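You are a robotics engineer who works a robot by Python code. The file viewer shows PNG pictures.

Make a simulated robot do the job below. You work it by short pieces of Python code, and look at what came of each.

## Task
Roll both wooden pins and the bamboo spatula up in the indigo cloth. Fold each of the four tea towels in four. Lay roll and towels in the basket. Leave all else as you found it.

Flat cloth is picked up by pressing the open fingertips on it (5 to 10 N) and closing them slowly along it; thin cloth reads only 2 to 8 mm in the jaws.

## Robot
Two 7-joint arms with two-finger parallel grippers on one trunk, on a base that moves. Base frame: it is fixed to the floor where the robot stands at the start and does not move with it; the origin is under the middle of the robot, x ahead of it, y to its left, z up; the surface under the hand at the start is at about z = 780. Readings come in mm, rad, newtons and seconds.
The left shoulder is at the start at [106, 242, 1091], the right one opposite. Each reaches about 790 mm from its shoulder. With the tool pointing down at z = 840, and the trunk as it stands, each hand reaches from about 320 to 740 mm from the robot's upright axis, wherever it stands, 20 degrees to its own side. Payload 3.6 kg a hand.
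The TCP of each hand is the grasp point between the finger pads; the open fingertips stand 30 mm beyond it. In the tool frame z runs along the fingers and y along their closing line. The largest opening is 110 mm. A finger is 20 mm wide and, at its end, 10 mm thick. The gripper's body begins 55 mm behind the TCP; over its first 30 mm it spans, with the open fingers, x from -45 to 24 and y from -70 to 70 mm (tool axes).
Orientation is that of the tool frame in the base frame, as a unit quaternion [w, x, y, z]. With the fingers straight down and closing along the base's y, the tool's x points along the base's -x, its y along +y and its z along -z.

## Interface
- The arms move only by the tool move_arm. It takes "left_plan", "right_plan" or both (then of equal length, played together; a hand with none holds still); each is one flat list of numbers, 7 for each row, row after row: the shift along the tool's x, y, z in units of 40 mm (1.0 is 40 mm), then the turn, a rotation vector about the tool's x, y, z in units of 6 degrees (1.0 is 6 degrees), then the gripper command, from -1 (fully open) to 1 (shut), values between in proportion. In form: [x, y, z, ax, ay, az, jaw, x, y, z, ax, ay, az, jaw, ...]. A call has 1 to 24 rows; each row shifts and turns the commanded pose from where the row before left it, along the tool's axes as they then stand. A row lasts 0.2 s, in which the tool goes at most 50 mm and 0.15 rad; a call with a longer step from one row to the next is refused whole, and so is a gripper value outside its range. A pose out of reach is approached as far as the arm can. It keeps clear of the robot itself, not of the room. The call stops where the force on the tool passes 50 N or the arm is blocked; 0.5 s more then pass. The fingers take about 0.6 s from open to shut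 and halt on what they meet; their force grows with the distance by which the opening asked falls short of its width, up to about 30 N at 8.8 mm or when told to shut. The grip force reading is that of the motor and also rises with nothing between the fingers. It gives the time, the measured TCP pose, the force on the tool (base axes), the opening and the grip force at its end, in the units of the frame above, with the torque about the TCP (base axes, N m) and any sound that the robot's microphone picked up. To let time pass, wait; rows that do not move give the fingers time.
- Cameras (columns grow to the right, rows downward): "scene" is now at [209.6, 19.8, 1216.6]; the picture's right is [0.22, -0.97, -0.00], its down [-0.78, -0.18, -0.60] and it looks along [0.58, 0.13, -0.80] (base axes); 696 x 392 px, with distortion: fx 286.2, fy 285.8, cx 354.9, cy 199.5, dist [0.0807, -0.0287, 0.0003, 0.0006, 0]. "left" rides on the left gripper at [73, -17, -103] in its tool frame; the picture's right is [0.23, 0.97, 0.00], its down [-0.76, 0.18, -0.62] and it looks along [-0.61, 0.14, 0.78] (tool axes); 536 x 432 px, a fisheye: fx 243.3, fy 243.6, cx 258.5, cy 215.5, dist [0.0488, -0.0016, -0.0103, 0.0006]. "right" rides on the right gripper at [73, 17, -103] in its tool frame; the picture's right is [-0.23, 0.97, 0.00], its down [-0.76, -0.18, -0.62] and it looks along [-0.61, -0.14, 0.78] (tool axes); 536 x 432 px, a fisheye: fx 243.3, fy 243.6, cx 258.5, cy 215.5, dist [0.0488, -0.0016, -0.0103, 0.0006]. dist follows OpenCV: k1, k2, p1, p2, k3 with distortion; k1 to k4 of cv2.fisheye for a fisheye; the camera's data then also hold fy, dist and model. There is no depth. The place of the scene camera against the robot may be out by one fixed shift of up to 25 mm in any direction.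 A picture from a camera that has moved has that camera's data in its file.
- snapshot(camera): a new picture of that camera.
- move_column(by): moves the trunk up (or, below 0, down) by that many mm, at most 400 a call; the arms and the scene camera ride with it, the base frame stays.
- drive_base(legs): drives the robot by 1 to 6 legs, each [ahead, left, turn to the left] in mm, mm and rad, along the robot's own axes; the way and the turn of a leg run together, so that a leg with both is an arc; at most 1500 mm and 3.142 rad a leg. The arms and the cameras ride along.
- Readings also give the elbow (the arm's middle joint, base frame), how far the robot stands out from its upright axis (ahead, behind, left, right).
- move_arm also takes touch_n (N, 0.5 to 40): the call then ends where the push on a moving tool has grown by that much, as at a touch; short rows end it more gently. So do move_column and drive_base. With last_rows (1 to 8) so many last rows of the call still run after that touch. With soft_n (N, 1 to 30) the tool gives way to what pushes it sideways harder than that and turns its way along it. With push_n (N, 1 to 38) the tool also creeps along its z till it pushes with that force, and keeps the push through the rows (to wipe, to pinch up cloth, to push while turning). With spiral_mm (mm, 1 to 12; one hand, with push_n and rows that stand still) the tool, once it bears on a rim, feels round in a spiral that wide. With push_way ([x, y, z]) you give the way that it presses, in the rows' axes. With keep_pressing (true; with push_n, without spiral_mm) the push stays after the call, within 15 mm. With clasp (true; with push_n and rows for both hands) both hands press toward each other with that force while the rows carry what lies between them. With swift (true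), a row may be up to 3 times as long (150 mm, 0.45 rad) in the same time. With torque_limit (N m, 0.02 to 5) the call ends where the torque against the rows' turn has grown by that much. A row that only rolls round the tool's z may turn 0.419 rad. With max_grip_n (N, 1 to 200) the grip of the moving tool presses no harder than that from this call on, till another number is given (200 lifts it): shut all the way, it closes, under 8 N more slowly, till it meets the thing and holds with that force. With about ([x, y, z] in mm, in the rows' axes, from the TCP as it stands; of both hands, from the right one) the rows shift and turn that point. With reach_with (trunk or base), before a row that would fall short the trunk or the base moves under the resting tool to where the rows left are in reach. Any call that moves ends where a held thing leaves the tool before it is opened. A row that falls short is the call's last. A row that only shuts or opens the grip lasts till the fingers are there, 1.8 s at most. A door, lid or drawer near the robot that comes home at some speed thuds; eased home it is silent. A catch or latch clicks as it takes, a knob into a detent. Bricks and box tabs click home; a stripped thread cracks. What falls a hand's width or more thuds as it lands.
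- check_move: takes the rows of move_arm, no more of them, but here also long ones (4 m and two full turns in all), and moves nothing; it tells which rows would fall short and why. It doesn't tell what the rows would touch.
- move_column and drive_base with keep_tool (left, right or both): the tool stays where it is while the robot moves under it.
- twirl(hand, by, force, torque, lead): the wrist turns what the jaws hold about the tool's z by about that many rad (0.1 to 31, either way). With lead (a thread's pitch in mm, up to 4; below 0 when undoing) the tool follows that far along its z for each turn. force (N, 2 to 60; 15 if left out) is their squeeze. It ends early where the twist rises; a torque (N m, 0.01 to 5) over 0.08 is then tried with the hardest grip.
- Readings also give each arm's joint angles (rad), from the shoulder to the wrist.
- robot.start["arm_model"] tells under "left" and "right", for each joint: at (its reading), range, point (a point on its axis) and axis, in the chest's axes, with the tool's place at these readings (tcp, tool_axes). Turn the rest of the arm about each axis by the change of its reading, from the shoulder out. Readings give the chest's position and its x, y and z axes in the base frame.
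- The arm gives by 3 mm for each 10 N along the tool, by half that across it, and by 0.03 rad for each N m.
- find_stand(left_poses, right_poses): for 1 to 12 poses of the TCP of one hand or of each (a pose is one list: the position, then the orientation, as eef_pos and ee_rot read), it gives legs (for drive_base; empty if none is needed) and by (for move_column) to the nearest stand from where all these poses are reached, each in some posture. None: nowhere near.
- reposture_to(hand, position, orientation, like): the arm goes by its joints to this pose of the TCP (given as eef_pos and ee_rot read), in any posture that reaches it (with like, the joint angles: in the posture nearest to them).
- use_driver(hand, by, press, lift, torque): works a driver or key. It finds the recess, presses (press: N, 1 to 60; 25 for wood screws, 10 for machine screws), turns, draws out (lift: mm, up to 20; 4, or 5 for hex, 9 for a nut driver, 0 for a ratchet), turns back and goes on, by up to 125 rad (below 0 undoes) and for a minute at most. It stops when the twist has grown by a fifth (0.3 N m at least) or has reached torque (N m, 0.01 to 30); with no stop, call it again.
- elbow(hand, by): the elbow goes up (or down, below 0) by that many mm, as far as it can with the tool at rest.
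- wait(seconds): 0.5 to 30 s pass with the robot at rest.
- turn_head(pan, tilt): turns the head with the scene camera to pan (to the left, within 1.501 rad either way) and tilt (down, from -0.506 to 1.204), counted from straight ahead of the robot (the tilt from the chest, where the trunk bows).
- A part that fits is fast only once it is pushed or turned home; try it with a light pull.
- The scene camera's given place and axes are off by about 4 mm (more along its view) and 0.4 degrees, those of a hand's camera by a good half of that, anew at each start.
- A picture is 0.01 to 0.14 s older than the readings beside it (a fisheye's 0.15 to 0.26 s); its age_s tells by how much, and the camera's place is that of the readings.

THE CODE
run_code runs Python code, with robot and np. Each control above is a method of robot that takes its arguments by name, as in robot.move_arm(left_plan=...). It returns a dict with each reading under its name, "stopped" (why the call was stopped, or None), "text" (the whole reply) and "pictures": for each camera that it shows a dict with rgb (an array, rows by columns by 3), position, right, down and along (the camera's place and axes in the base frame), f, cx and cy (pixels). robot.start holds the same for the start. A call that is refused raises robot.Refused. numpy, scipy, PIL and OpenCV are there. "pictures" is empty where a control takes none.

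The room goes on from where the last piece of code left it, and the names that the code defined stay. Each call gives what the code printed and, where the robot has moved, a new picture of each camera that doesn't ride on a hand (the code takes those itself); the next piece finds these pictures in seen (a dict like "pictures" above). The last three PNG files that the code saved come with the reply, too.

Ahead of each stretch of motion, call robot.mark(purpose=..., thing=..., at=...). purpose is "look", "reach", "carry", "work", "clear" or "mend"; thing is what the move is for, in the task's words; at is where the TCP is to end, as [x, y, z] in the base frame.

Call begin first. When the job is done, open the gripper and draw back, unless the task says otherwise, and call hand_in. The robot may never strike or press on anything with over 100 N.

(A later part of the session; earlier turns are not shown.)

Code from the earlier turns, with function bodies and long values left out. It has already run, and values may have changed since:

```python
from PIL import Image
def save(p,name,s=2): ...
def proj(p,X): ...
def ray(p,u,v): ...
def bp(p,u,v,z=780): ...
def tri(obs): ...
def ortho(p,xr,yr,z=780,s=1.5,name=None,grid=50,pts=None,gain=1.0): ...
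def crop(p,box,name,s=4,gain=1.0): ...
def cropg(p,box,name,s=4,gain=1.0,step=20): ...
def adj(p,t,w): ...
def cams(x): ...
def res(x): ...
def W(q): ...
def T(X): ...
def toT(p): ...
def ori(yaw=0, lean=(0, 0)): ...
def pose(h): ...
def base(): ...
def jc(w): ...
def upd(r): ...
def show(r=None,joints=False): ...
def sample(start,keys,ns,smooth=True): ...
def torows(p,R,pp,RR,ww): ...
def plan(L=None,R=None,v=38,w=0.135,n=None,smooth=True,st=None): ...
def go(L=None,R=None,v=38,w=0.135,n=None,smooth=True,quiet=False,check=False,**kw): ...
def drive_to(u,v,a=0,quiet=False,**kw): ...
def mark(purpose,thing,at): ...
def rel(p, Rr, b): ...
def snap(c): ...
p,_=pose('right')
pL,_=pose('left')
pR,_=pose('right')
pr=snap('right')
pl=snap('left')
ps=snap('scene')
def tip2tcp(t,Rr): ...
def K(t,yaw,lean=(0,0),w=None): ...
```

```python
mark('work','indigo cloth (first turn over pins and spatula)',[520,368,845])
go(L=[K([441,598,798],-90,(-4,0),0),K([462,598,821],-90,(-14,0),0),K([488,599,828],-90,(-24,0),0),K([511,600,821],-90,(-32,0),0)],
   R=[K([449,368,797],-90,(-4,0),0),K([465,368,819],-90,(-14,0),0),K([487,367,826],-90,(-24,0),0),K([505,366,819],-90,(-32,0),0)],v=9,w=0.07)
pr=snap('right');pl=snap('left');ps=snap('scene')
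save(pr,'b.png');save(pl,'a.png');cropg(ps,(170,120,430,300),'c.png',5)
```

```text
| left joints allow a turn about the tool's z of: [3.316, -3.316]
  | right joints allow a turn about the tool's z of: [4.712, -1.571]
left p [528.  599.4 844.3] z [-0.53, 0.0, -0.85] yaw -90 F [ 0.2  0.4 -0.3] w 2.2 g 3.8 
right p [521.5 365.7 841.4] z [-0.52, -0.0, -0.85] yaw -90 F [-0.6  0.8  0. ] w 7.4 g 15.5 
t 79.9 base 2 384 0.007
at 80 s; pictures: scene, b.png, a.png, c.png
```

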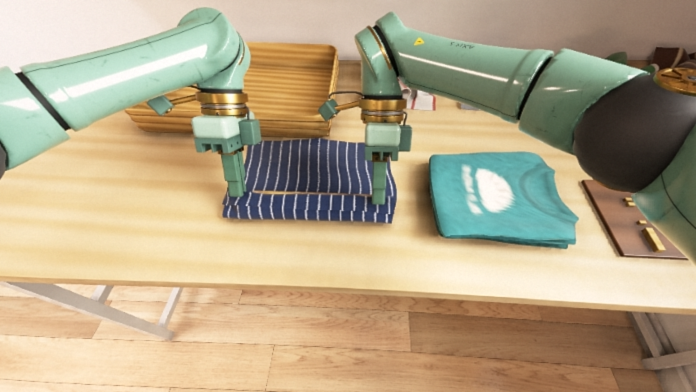

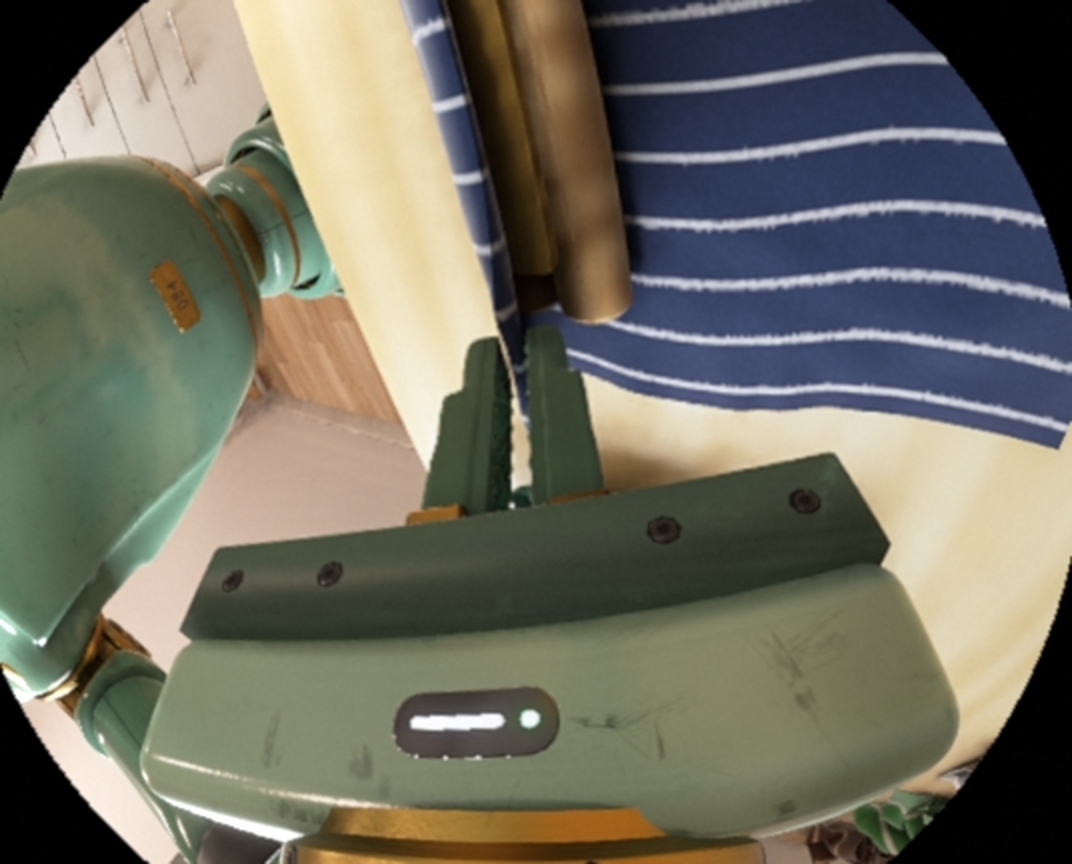

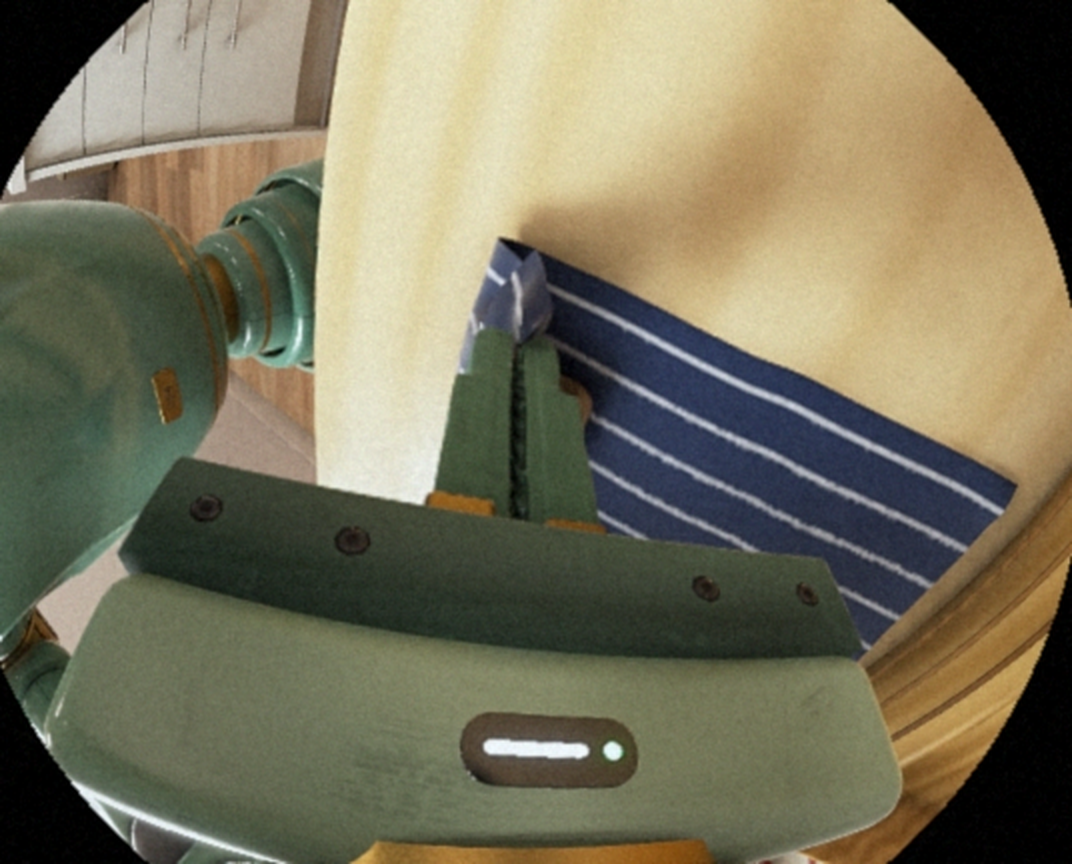

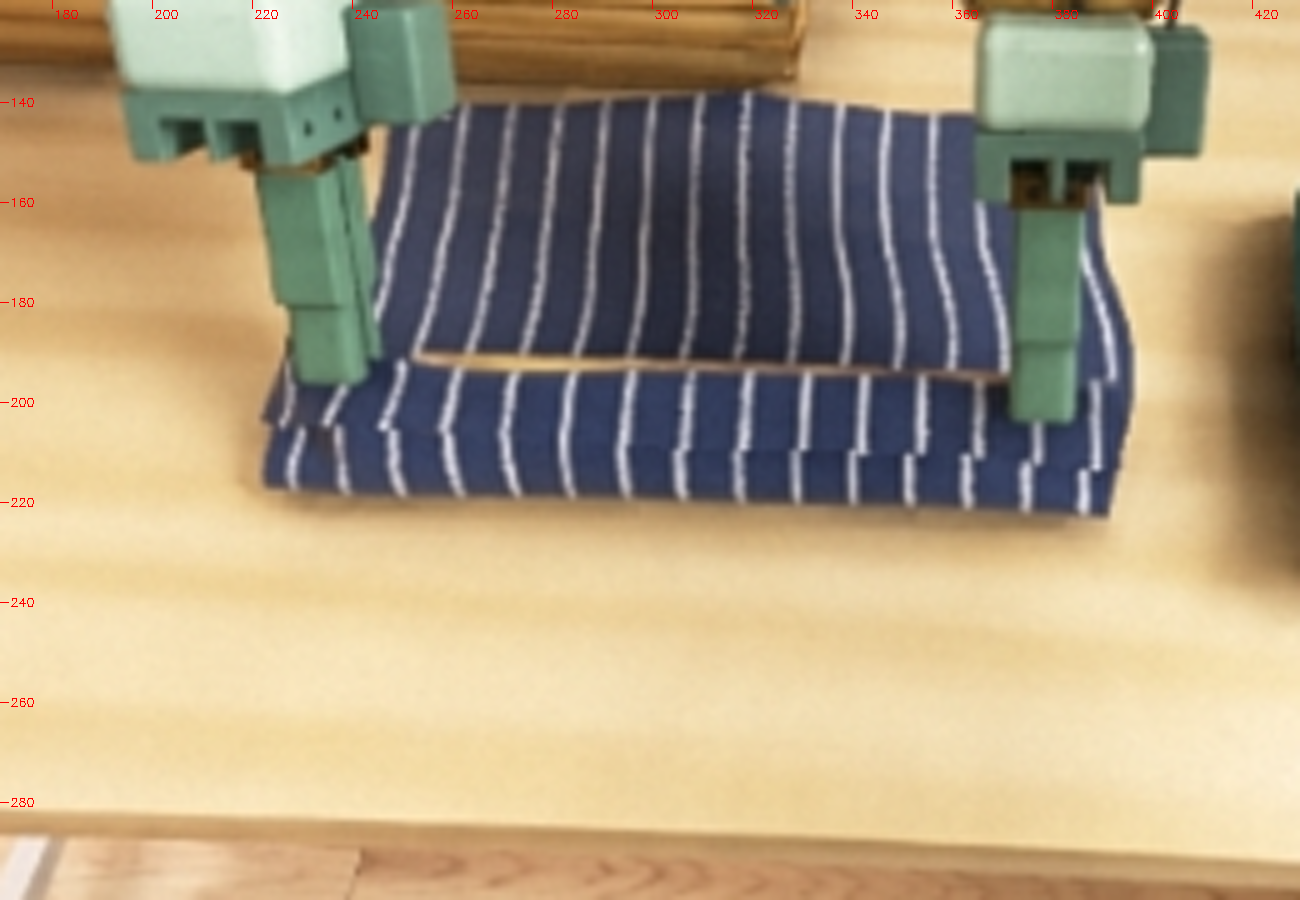

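```python
ortho(pr,(440,720),(300,480),z=794,s=4,name='o1.png',grid=20,gain=1.4)
cropg(pr,(190,0,340,230),'b.png',5,gain=1.7)
cropg(pl,(200,100,340,260),'a.png',6,gain=1.7)
```

```text
at 80 s; pictures: o1.png, b.png, a.png
```

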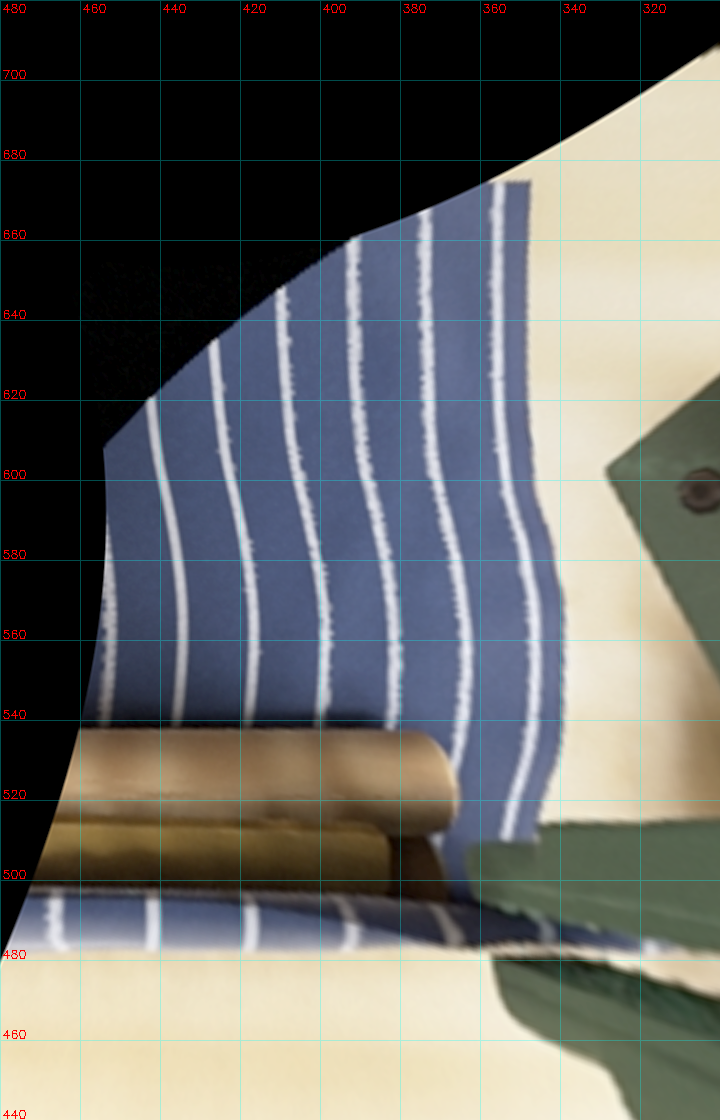

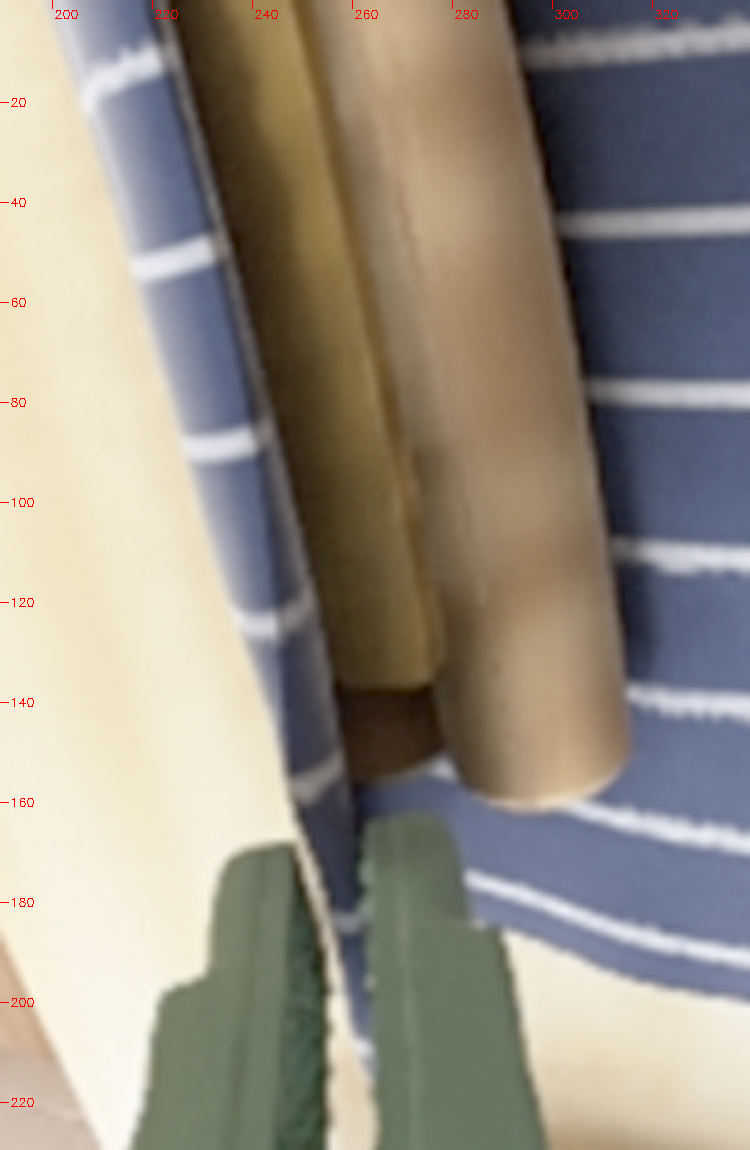

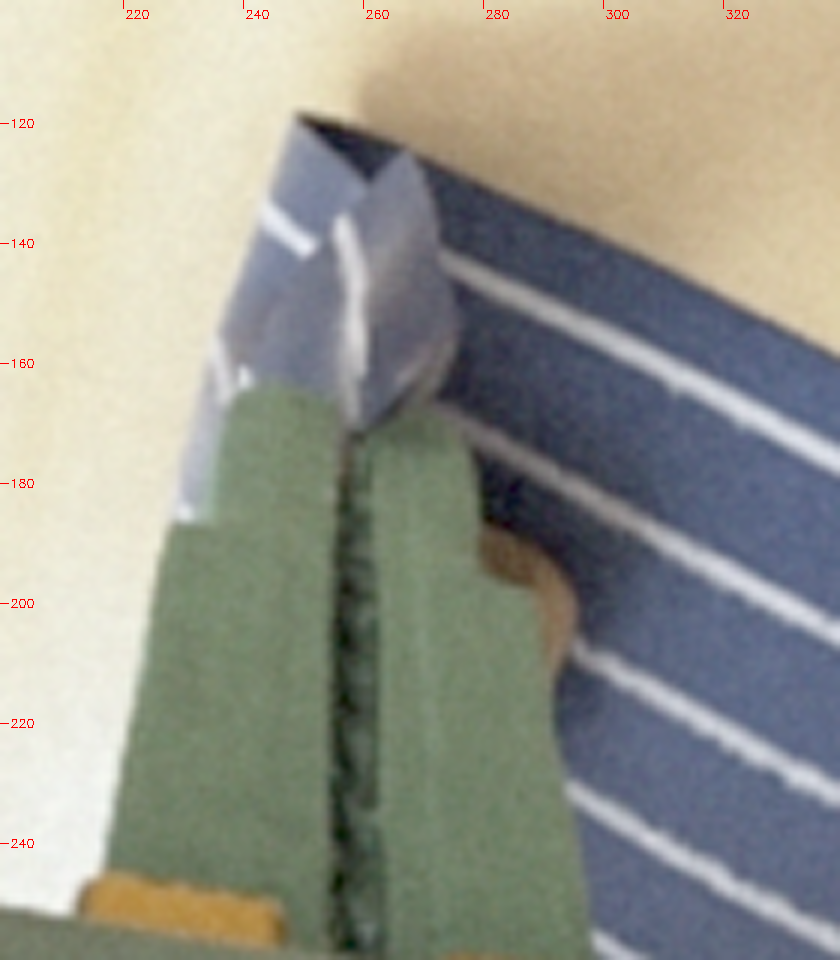

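```python
go(L=[K([548,600,820],-90,(-30,0),0)],R=[K([542,366,819],-90,(-30,0),0)],v=6,w=0.07)
pr=snap('right');pl=snap('left');ps=snap('scene')
ortho(pr,(440,720),(300,480),z=794,s=4,name='o1.png',grid=20,gain=1.4);save(pl,'a.png');cropg(ps,(170,120,430,300),'c.png',5)
```

```text
| left joints allow a turn about the tool's z of: [3.316, -3.316]
  | right joints allow a turn about the tool's z of: [4.887, -1.222]
left p [563.  599.9 845.9] z [-0.5, -0.0, -0.87] yaw -90 F [-0.2  0.1 -0.5] w 2.2 g 3.9 
right p [557.  366.2 844.7] z [-0.5, -0.0, -0.87] yaw -90 F [-0.8  1.3  0. ] w 7.2 g 15.4 
t 81.7 base 2 384 0.007
at 82 s; pictures: scene, o1.png, a.png, c.png
```

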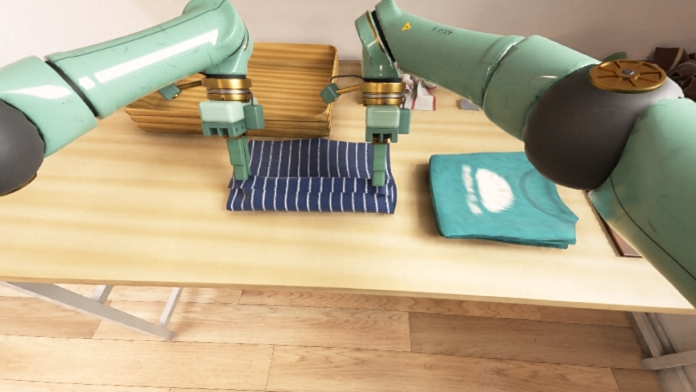

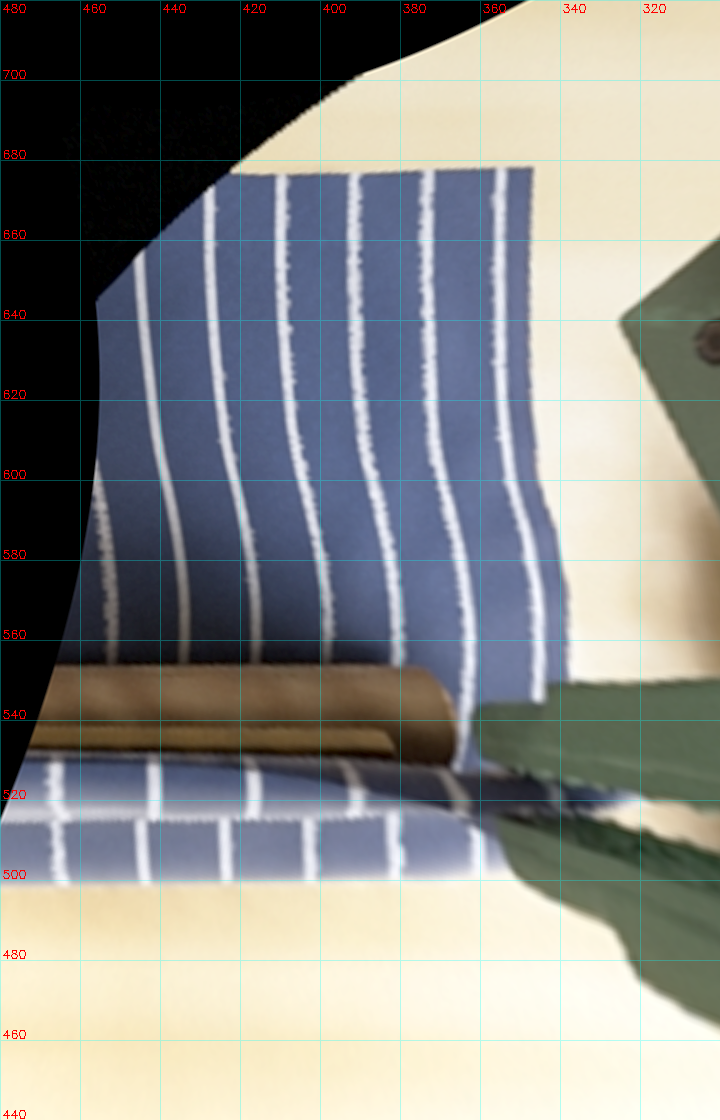

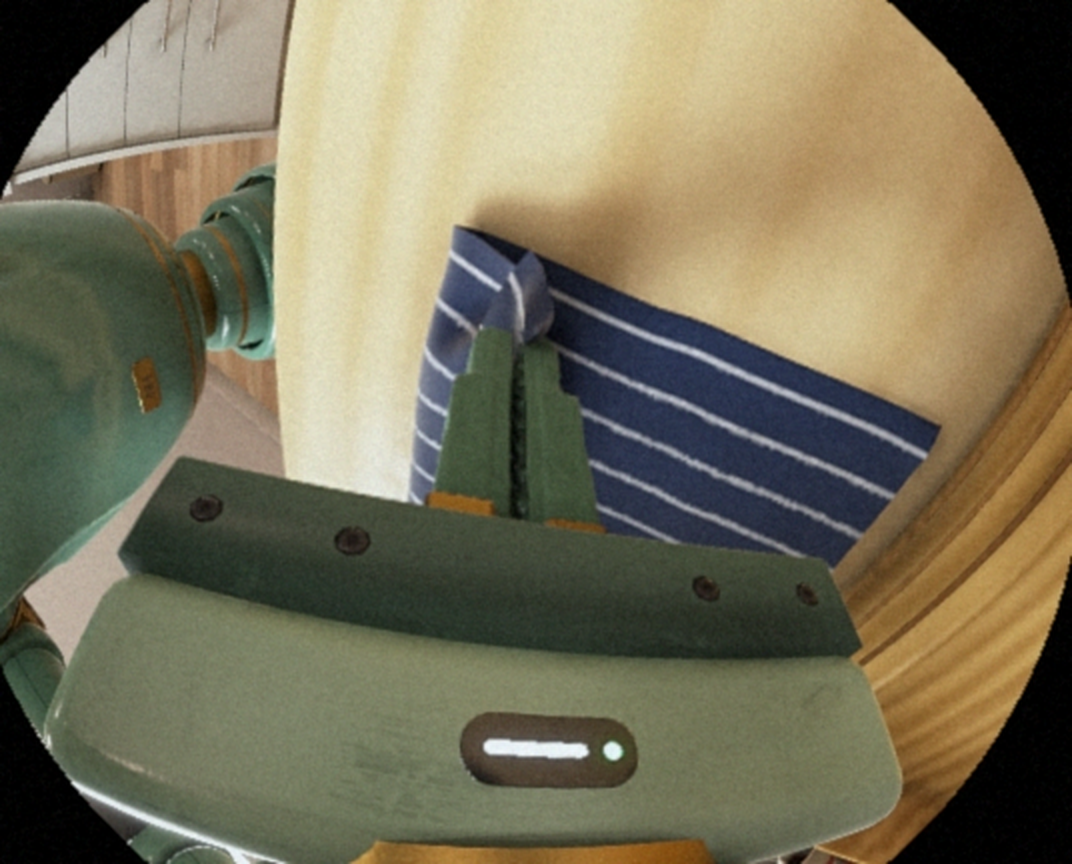

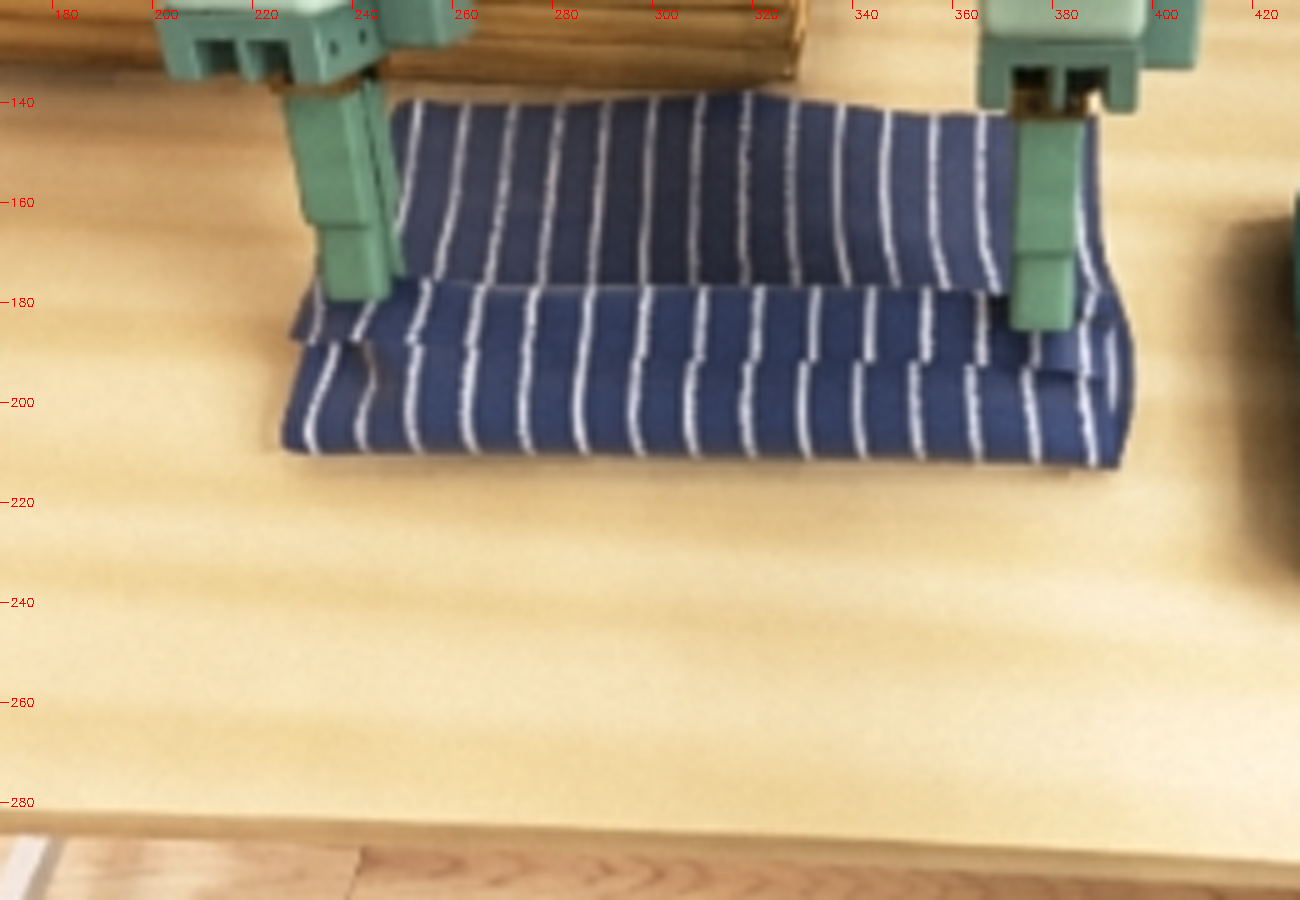

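```python
mark('clear','indigo cloth',[600,368,880])
go(L=[K([554,600,820],-90,(-30,0),16),K([578,600,840],-90,(-20,0),24),K([610,598,850],-90,(0,0),30)],R=[K([547,366,819],-90,(-30,0),18),K([572,366,839],-90,(-20,0),24),K([606,368,850],-90,(0,0),30)],v=10,w=0.09,n=[3,None,None])
pr=snap('right');pl=snap('left');ps=snap('scene')
save(pr,'b.png');save(pl,'a.png');cropg(ps,(170,120,430,300),'c.png',5)
```

```text
| left joints allow a turn about the tool's z of: [3.142, -3.316]
  | right joints allow a turn about the tool's z of: [4.363, -1.92]
left p [609.9 598.5 880.6] z [0.0, 0.0, -1.0] yaw -90 F [-0.2  0.  -0.2] w 30.2 g 0.1 
right p [606.5 367.8 880.2] z [0.0, 0.0, -1.0] yaw -90 F [-0.7 -0.   0.2] w 30.4 g 0.0 
t 84.3 base 2 384 0.007
at 84 s; pictures: scene, b.png, a.png, c.png
```

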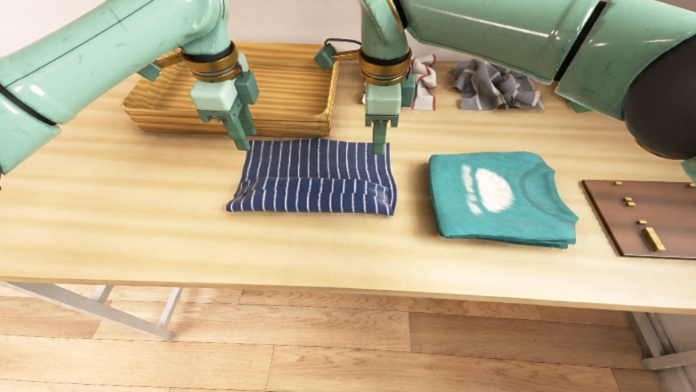

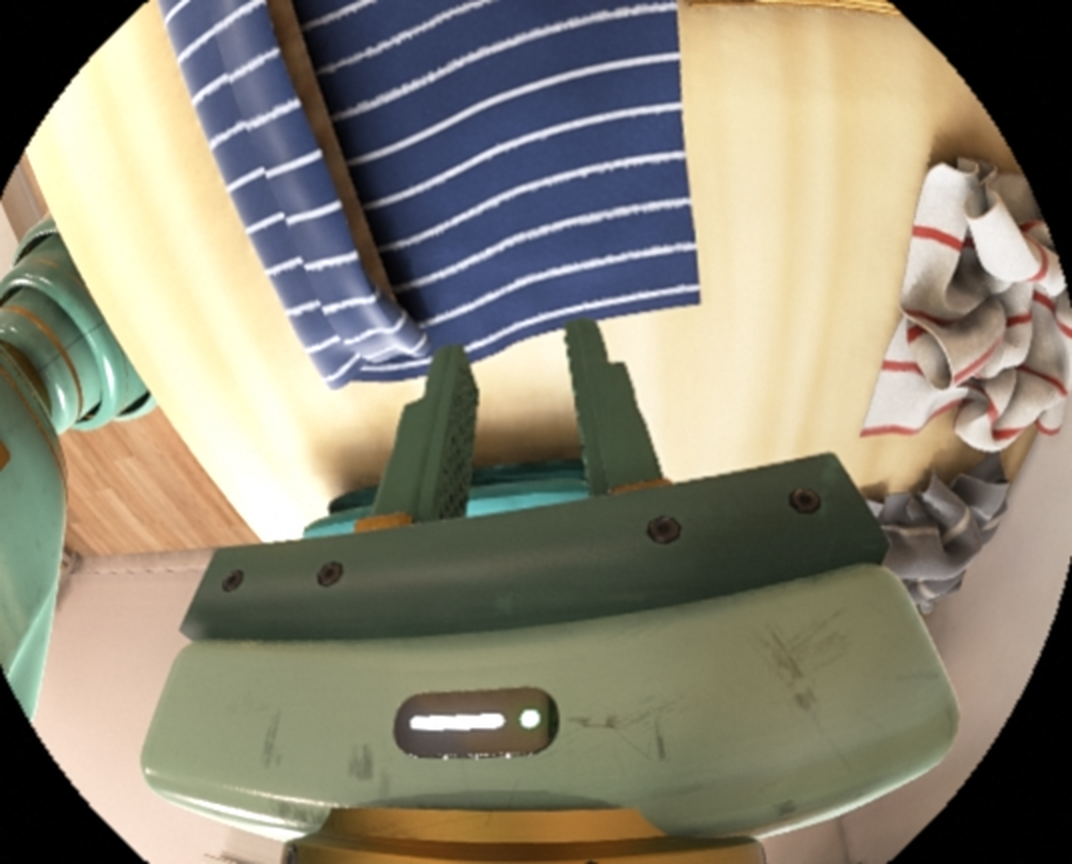

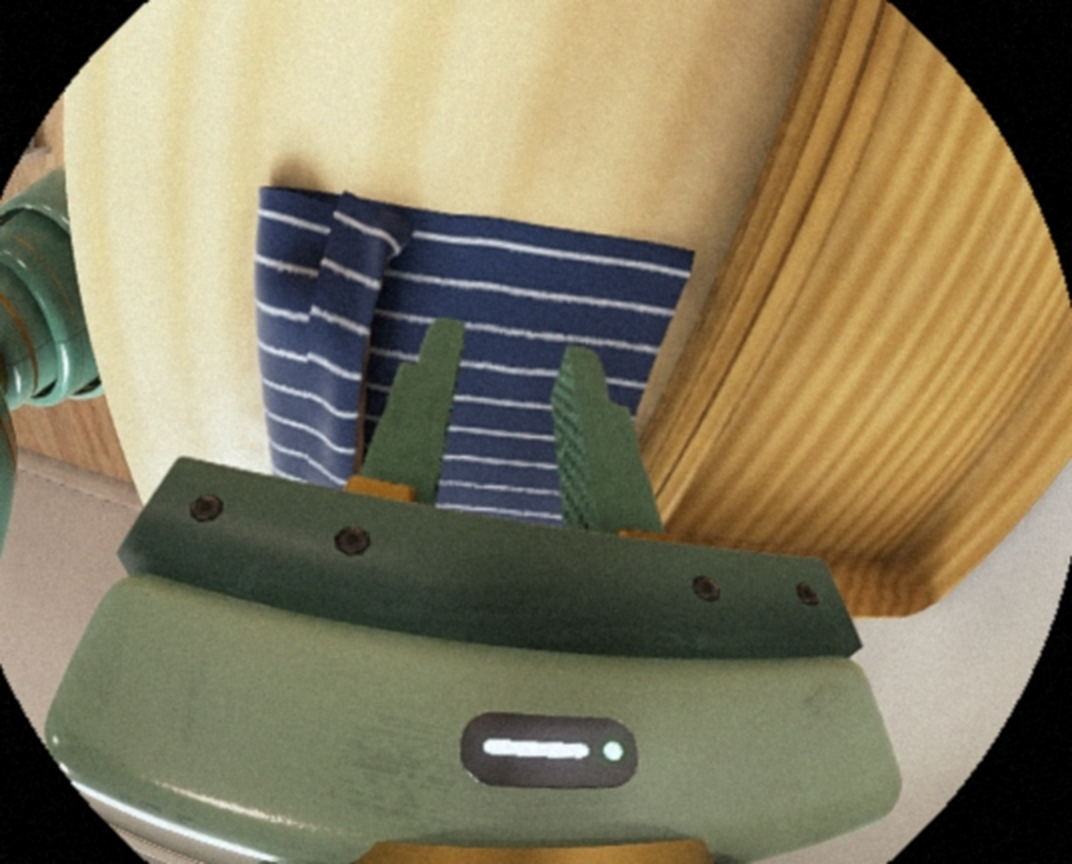

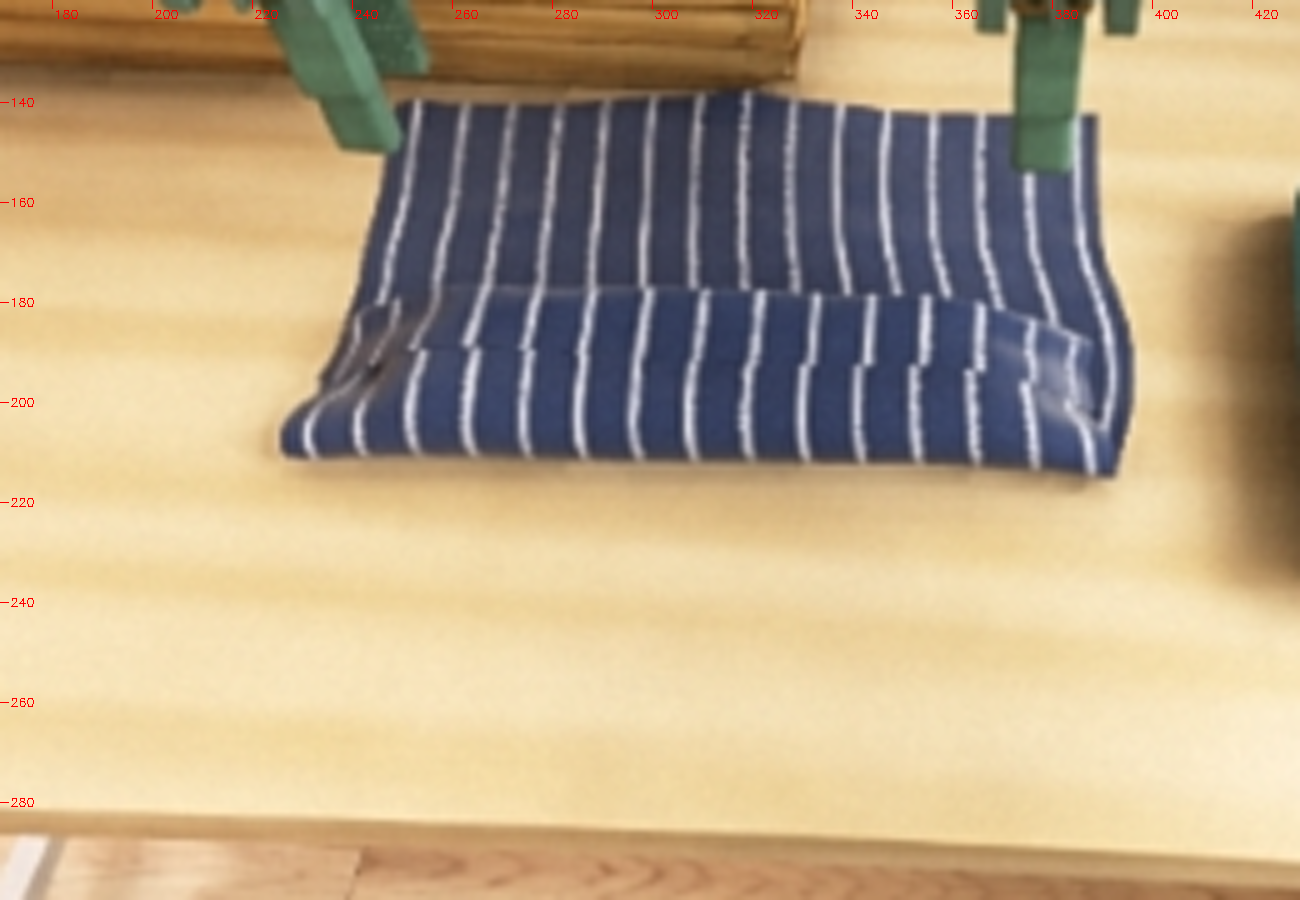

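```python
cropg(pr,(70,0,250,210),'b.png',6,gain=1.4)
cropg(pl,(115,80,235,250),'a.png',7,gain=1.4)
ims=[ortho(p,(480,580),(320,640),z=815,s=4,grid=20,gain=1.4) for p in (ps,pr,pl)]
Image.fromarray(np.vstack(ims)).save('o1.png')
print(ps['position'],pr['position'],pl['position'])
```

```text
[ 231.8  383.4 1210.5] [624.1 440.9 983.3] [593.1 672.3 982.8]
at 84 s; pictures: b.png, a.png, o1.png
```

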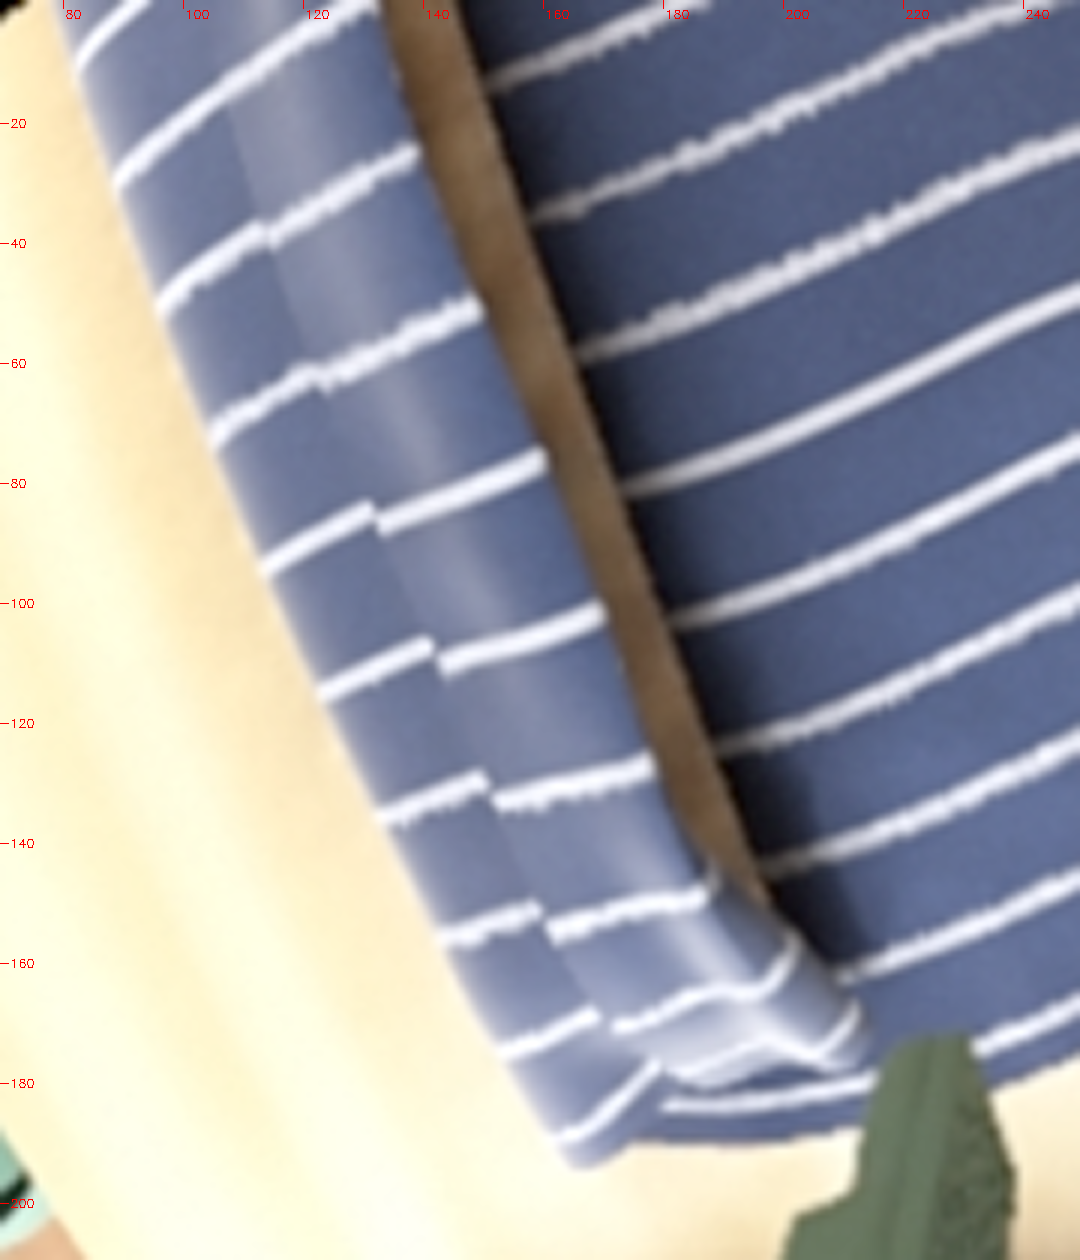

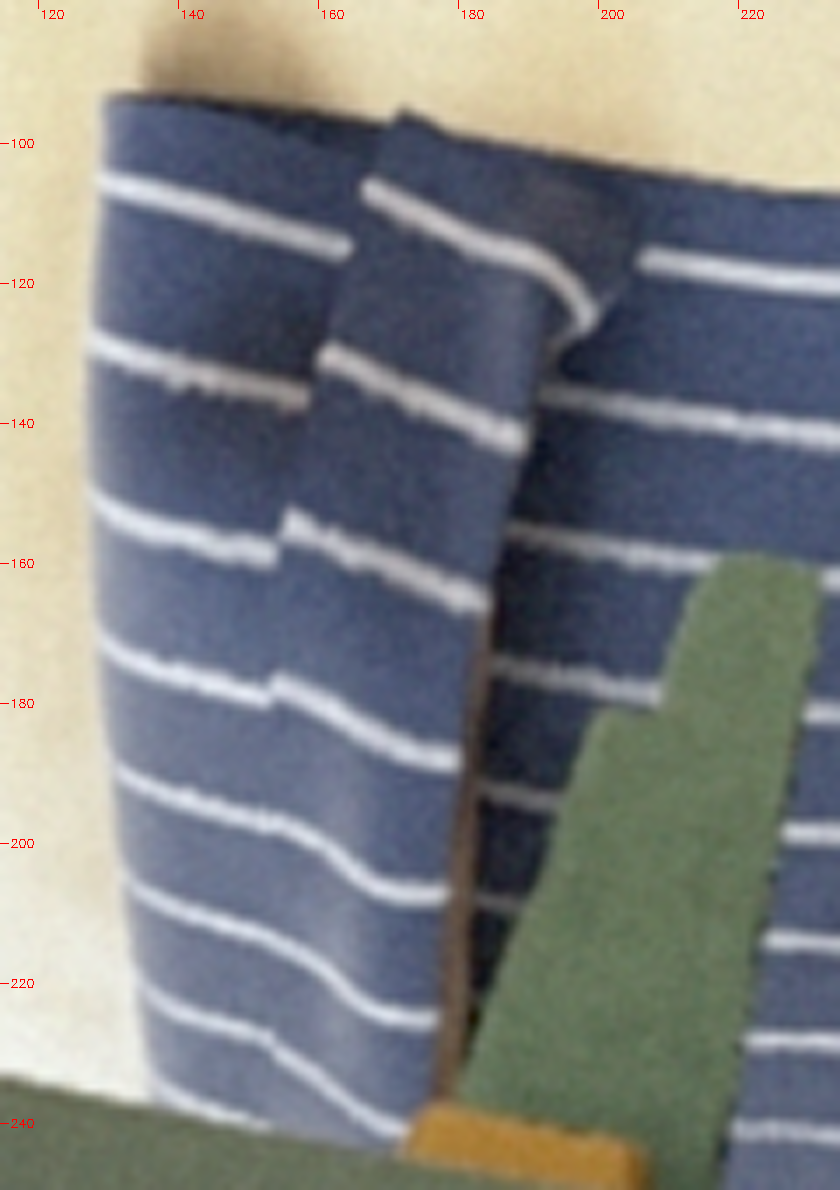

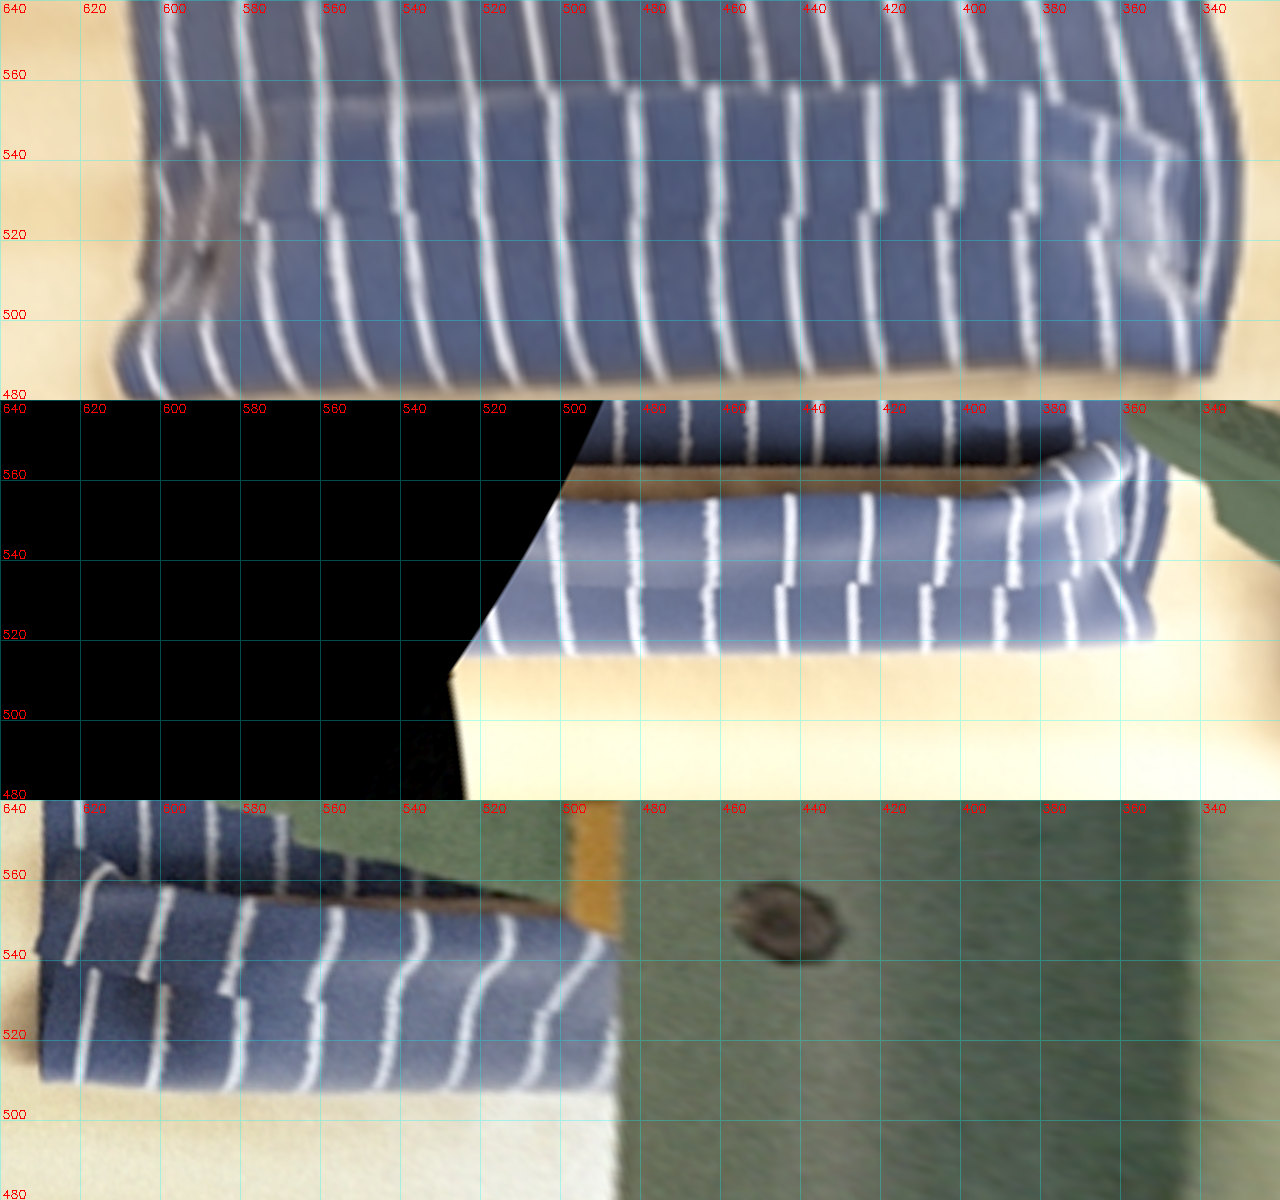

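```python
mark('mend','hem of the indigo cloth',[570,395,840])
def KK(u,z,vL,vR,lean=(0,0),w=0,dz=2): return K([u,vL,z+dz],-90,lean,w),K([u,vR,z],-90,lean,w)
def go2(ks,**kw): return go(L=[k[0] for k in ks],R=[k[1] for k in ks],**kw)
go2([KK(530,842,572,394),KK(511,826,570,395),KK(513,813.5,570,395),KK(523,815,570,395),KK(548,815.5,570,395)],v=[22,10,6,5,5])
pr=snap('right');pl=snap('left');ps=snap('scene')
save(pr,'b.png');save(pl,'a.png');cropg(ps,(170,120,430,300),'c.png',5)
```

```text
| left joints allow a turn about the tool's z of: [3.491, -3.142]
  | right joints allow a turn about the tool's z of: [4.189, -2.094]
left p [547.6 569.6 847.2] z [-0.0, 0.0, -1.0] yaw -90 F [0.1 0.4 0. ] w 0.0 g 21.4 
right p [548.2 394.4 845.4] z [-0.0, 0.0, -1.0] yaw -90 F [-0.7 -0.  -0.3] w 0.0 g 23.3 
t 88.6 base 2 384 0.007
at 89 s; pictures: scene, b.png, a.png, c.png
```

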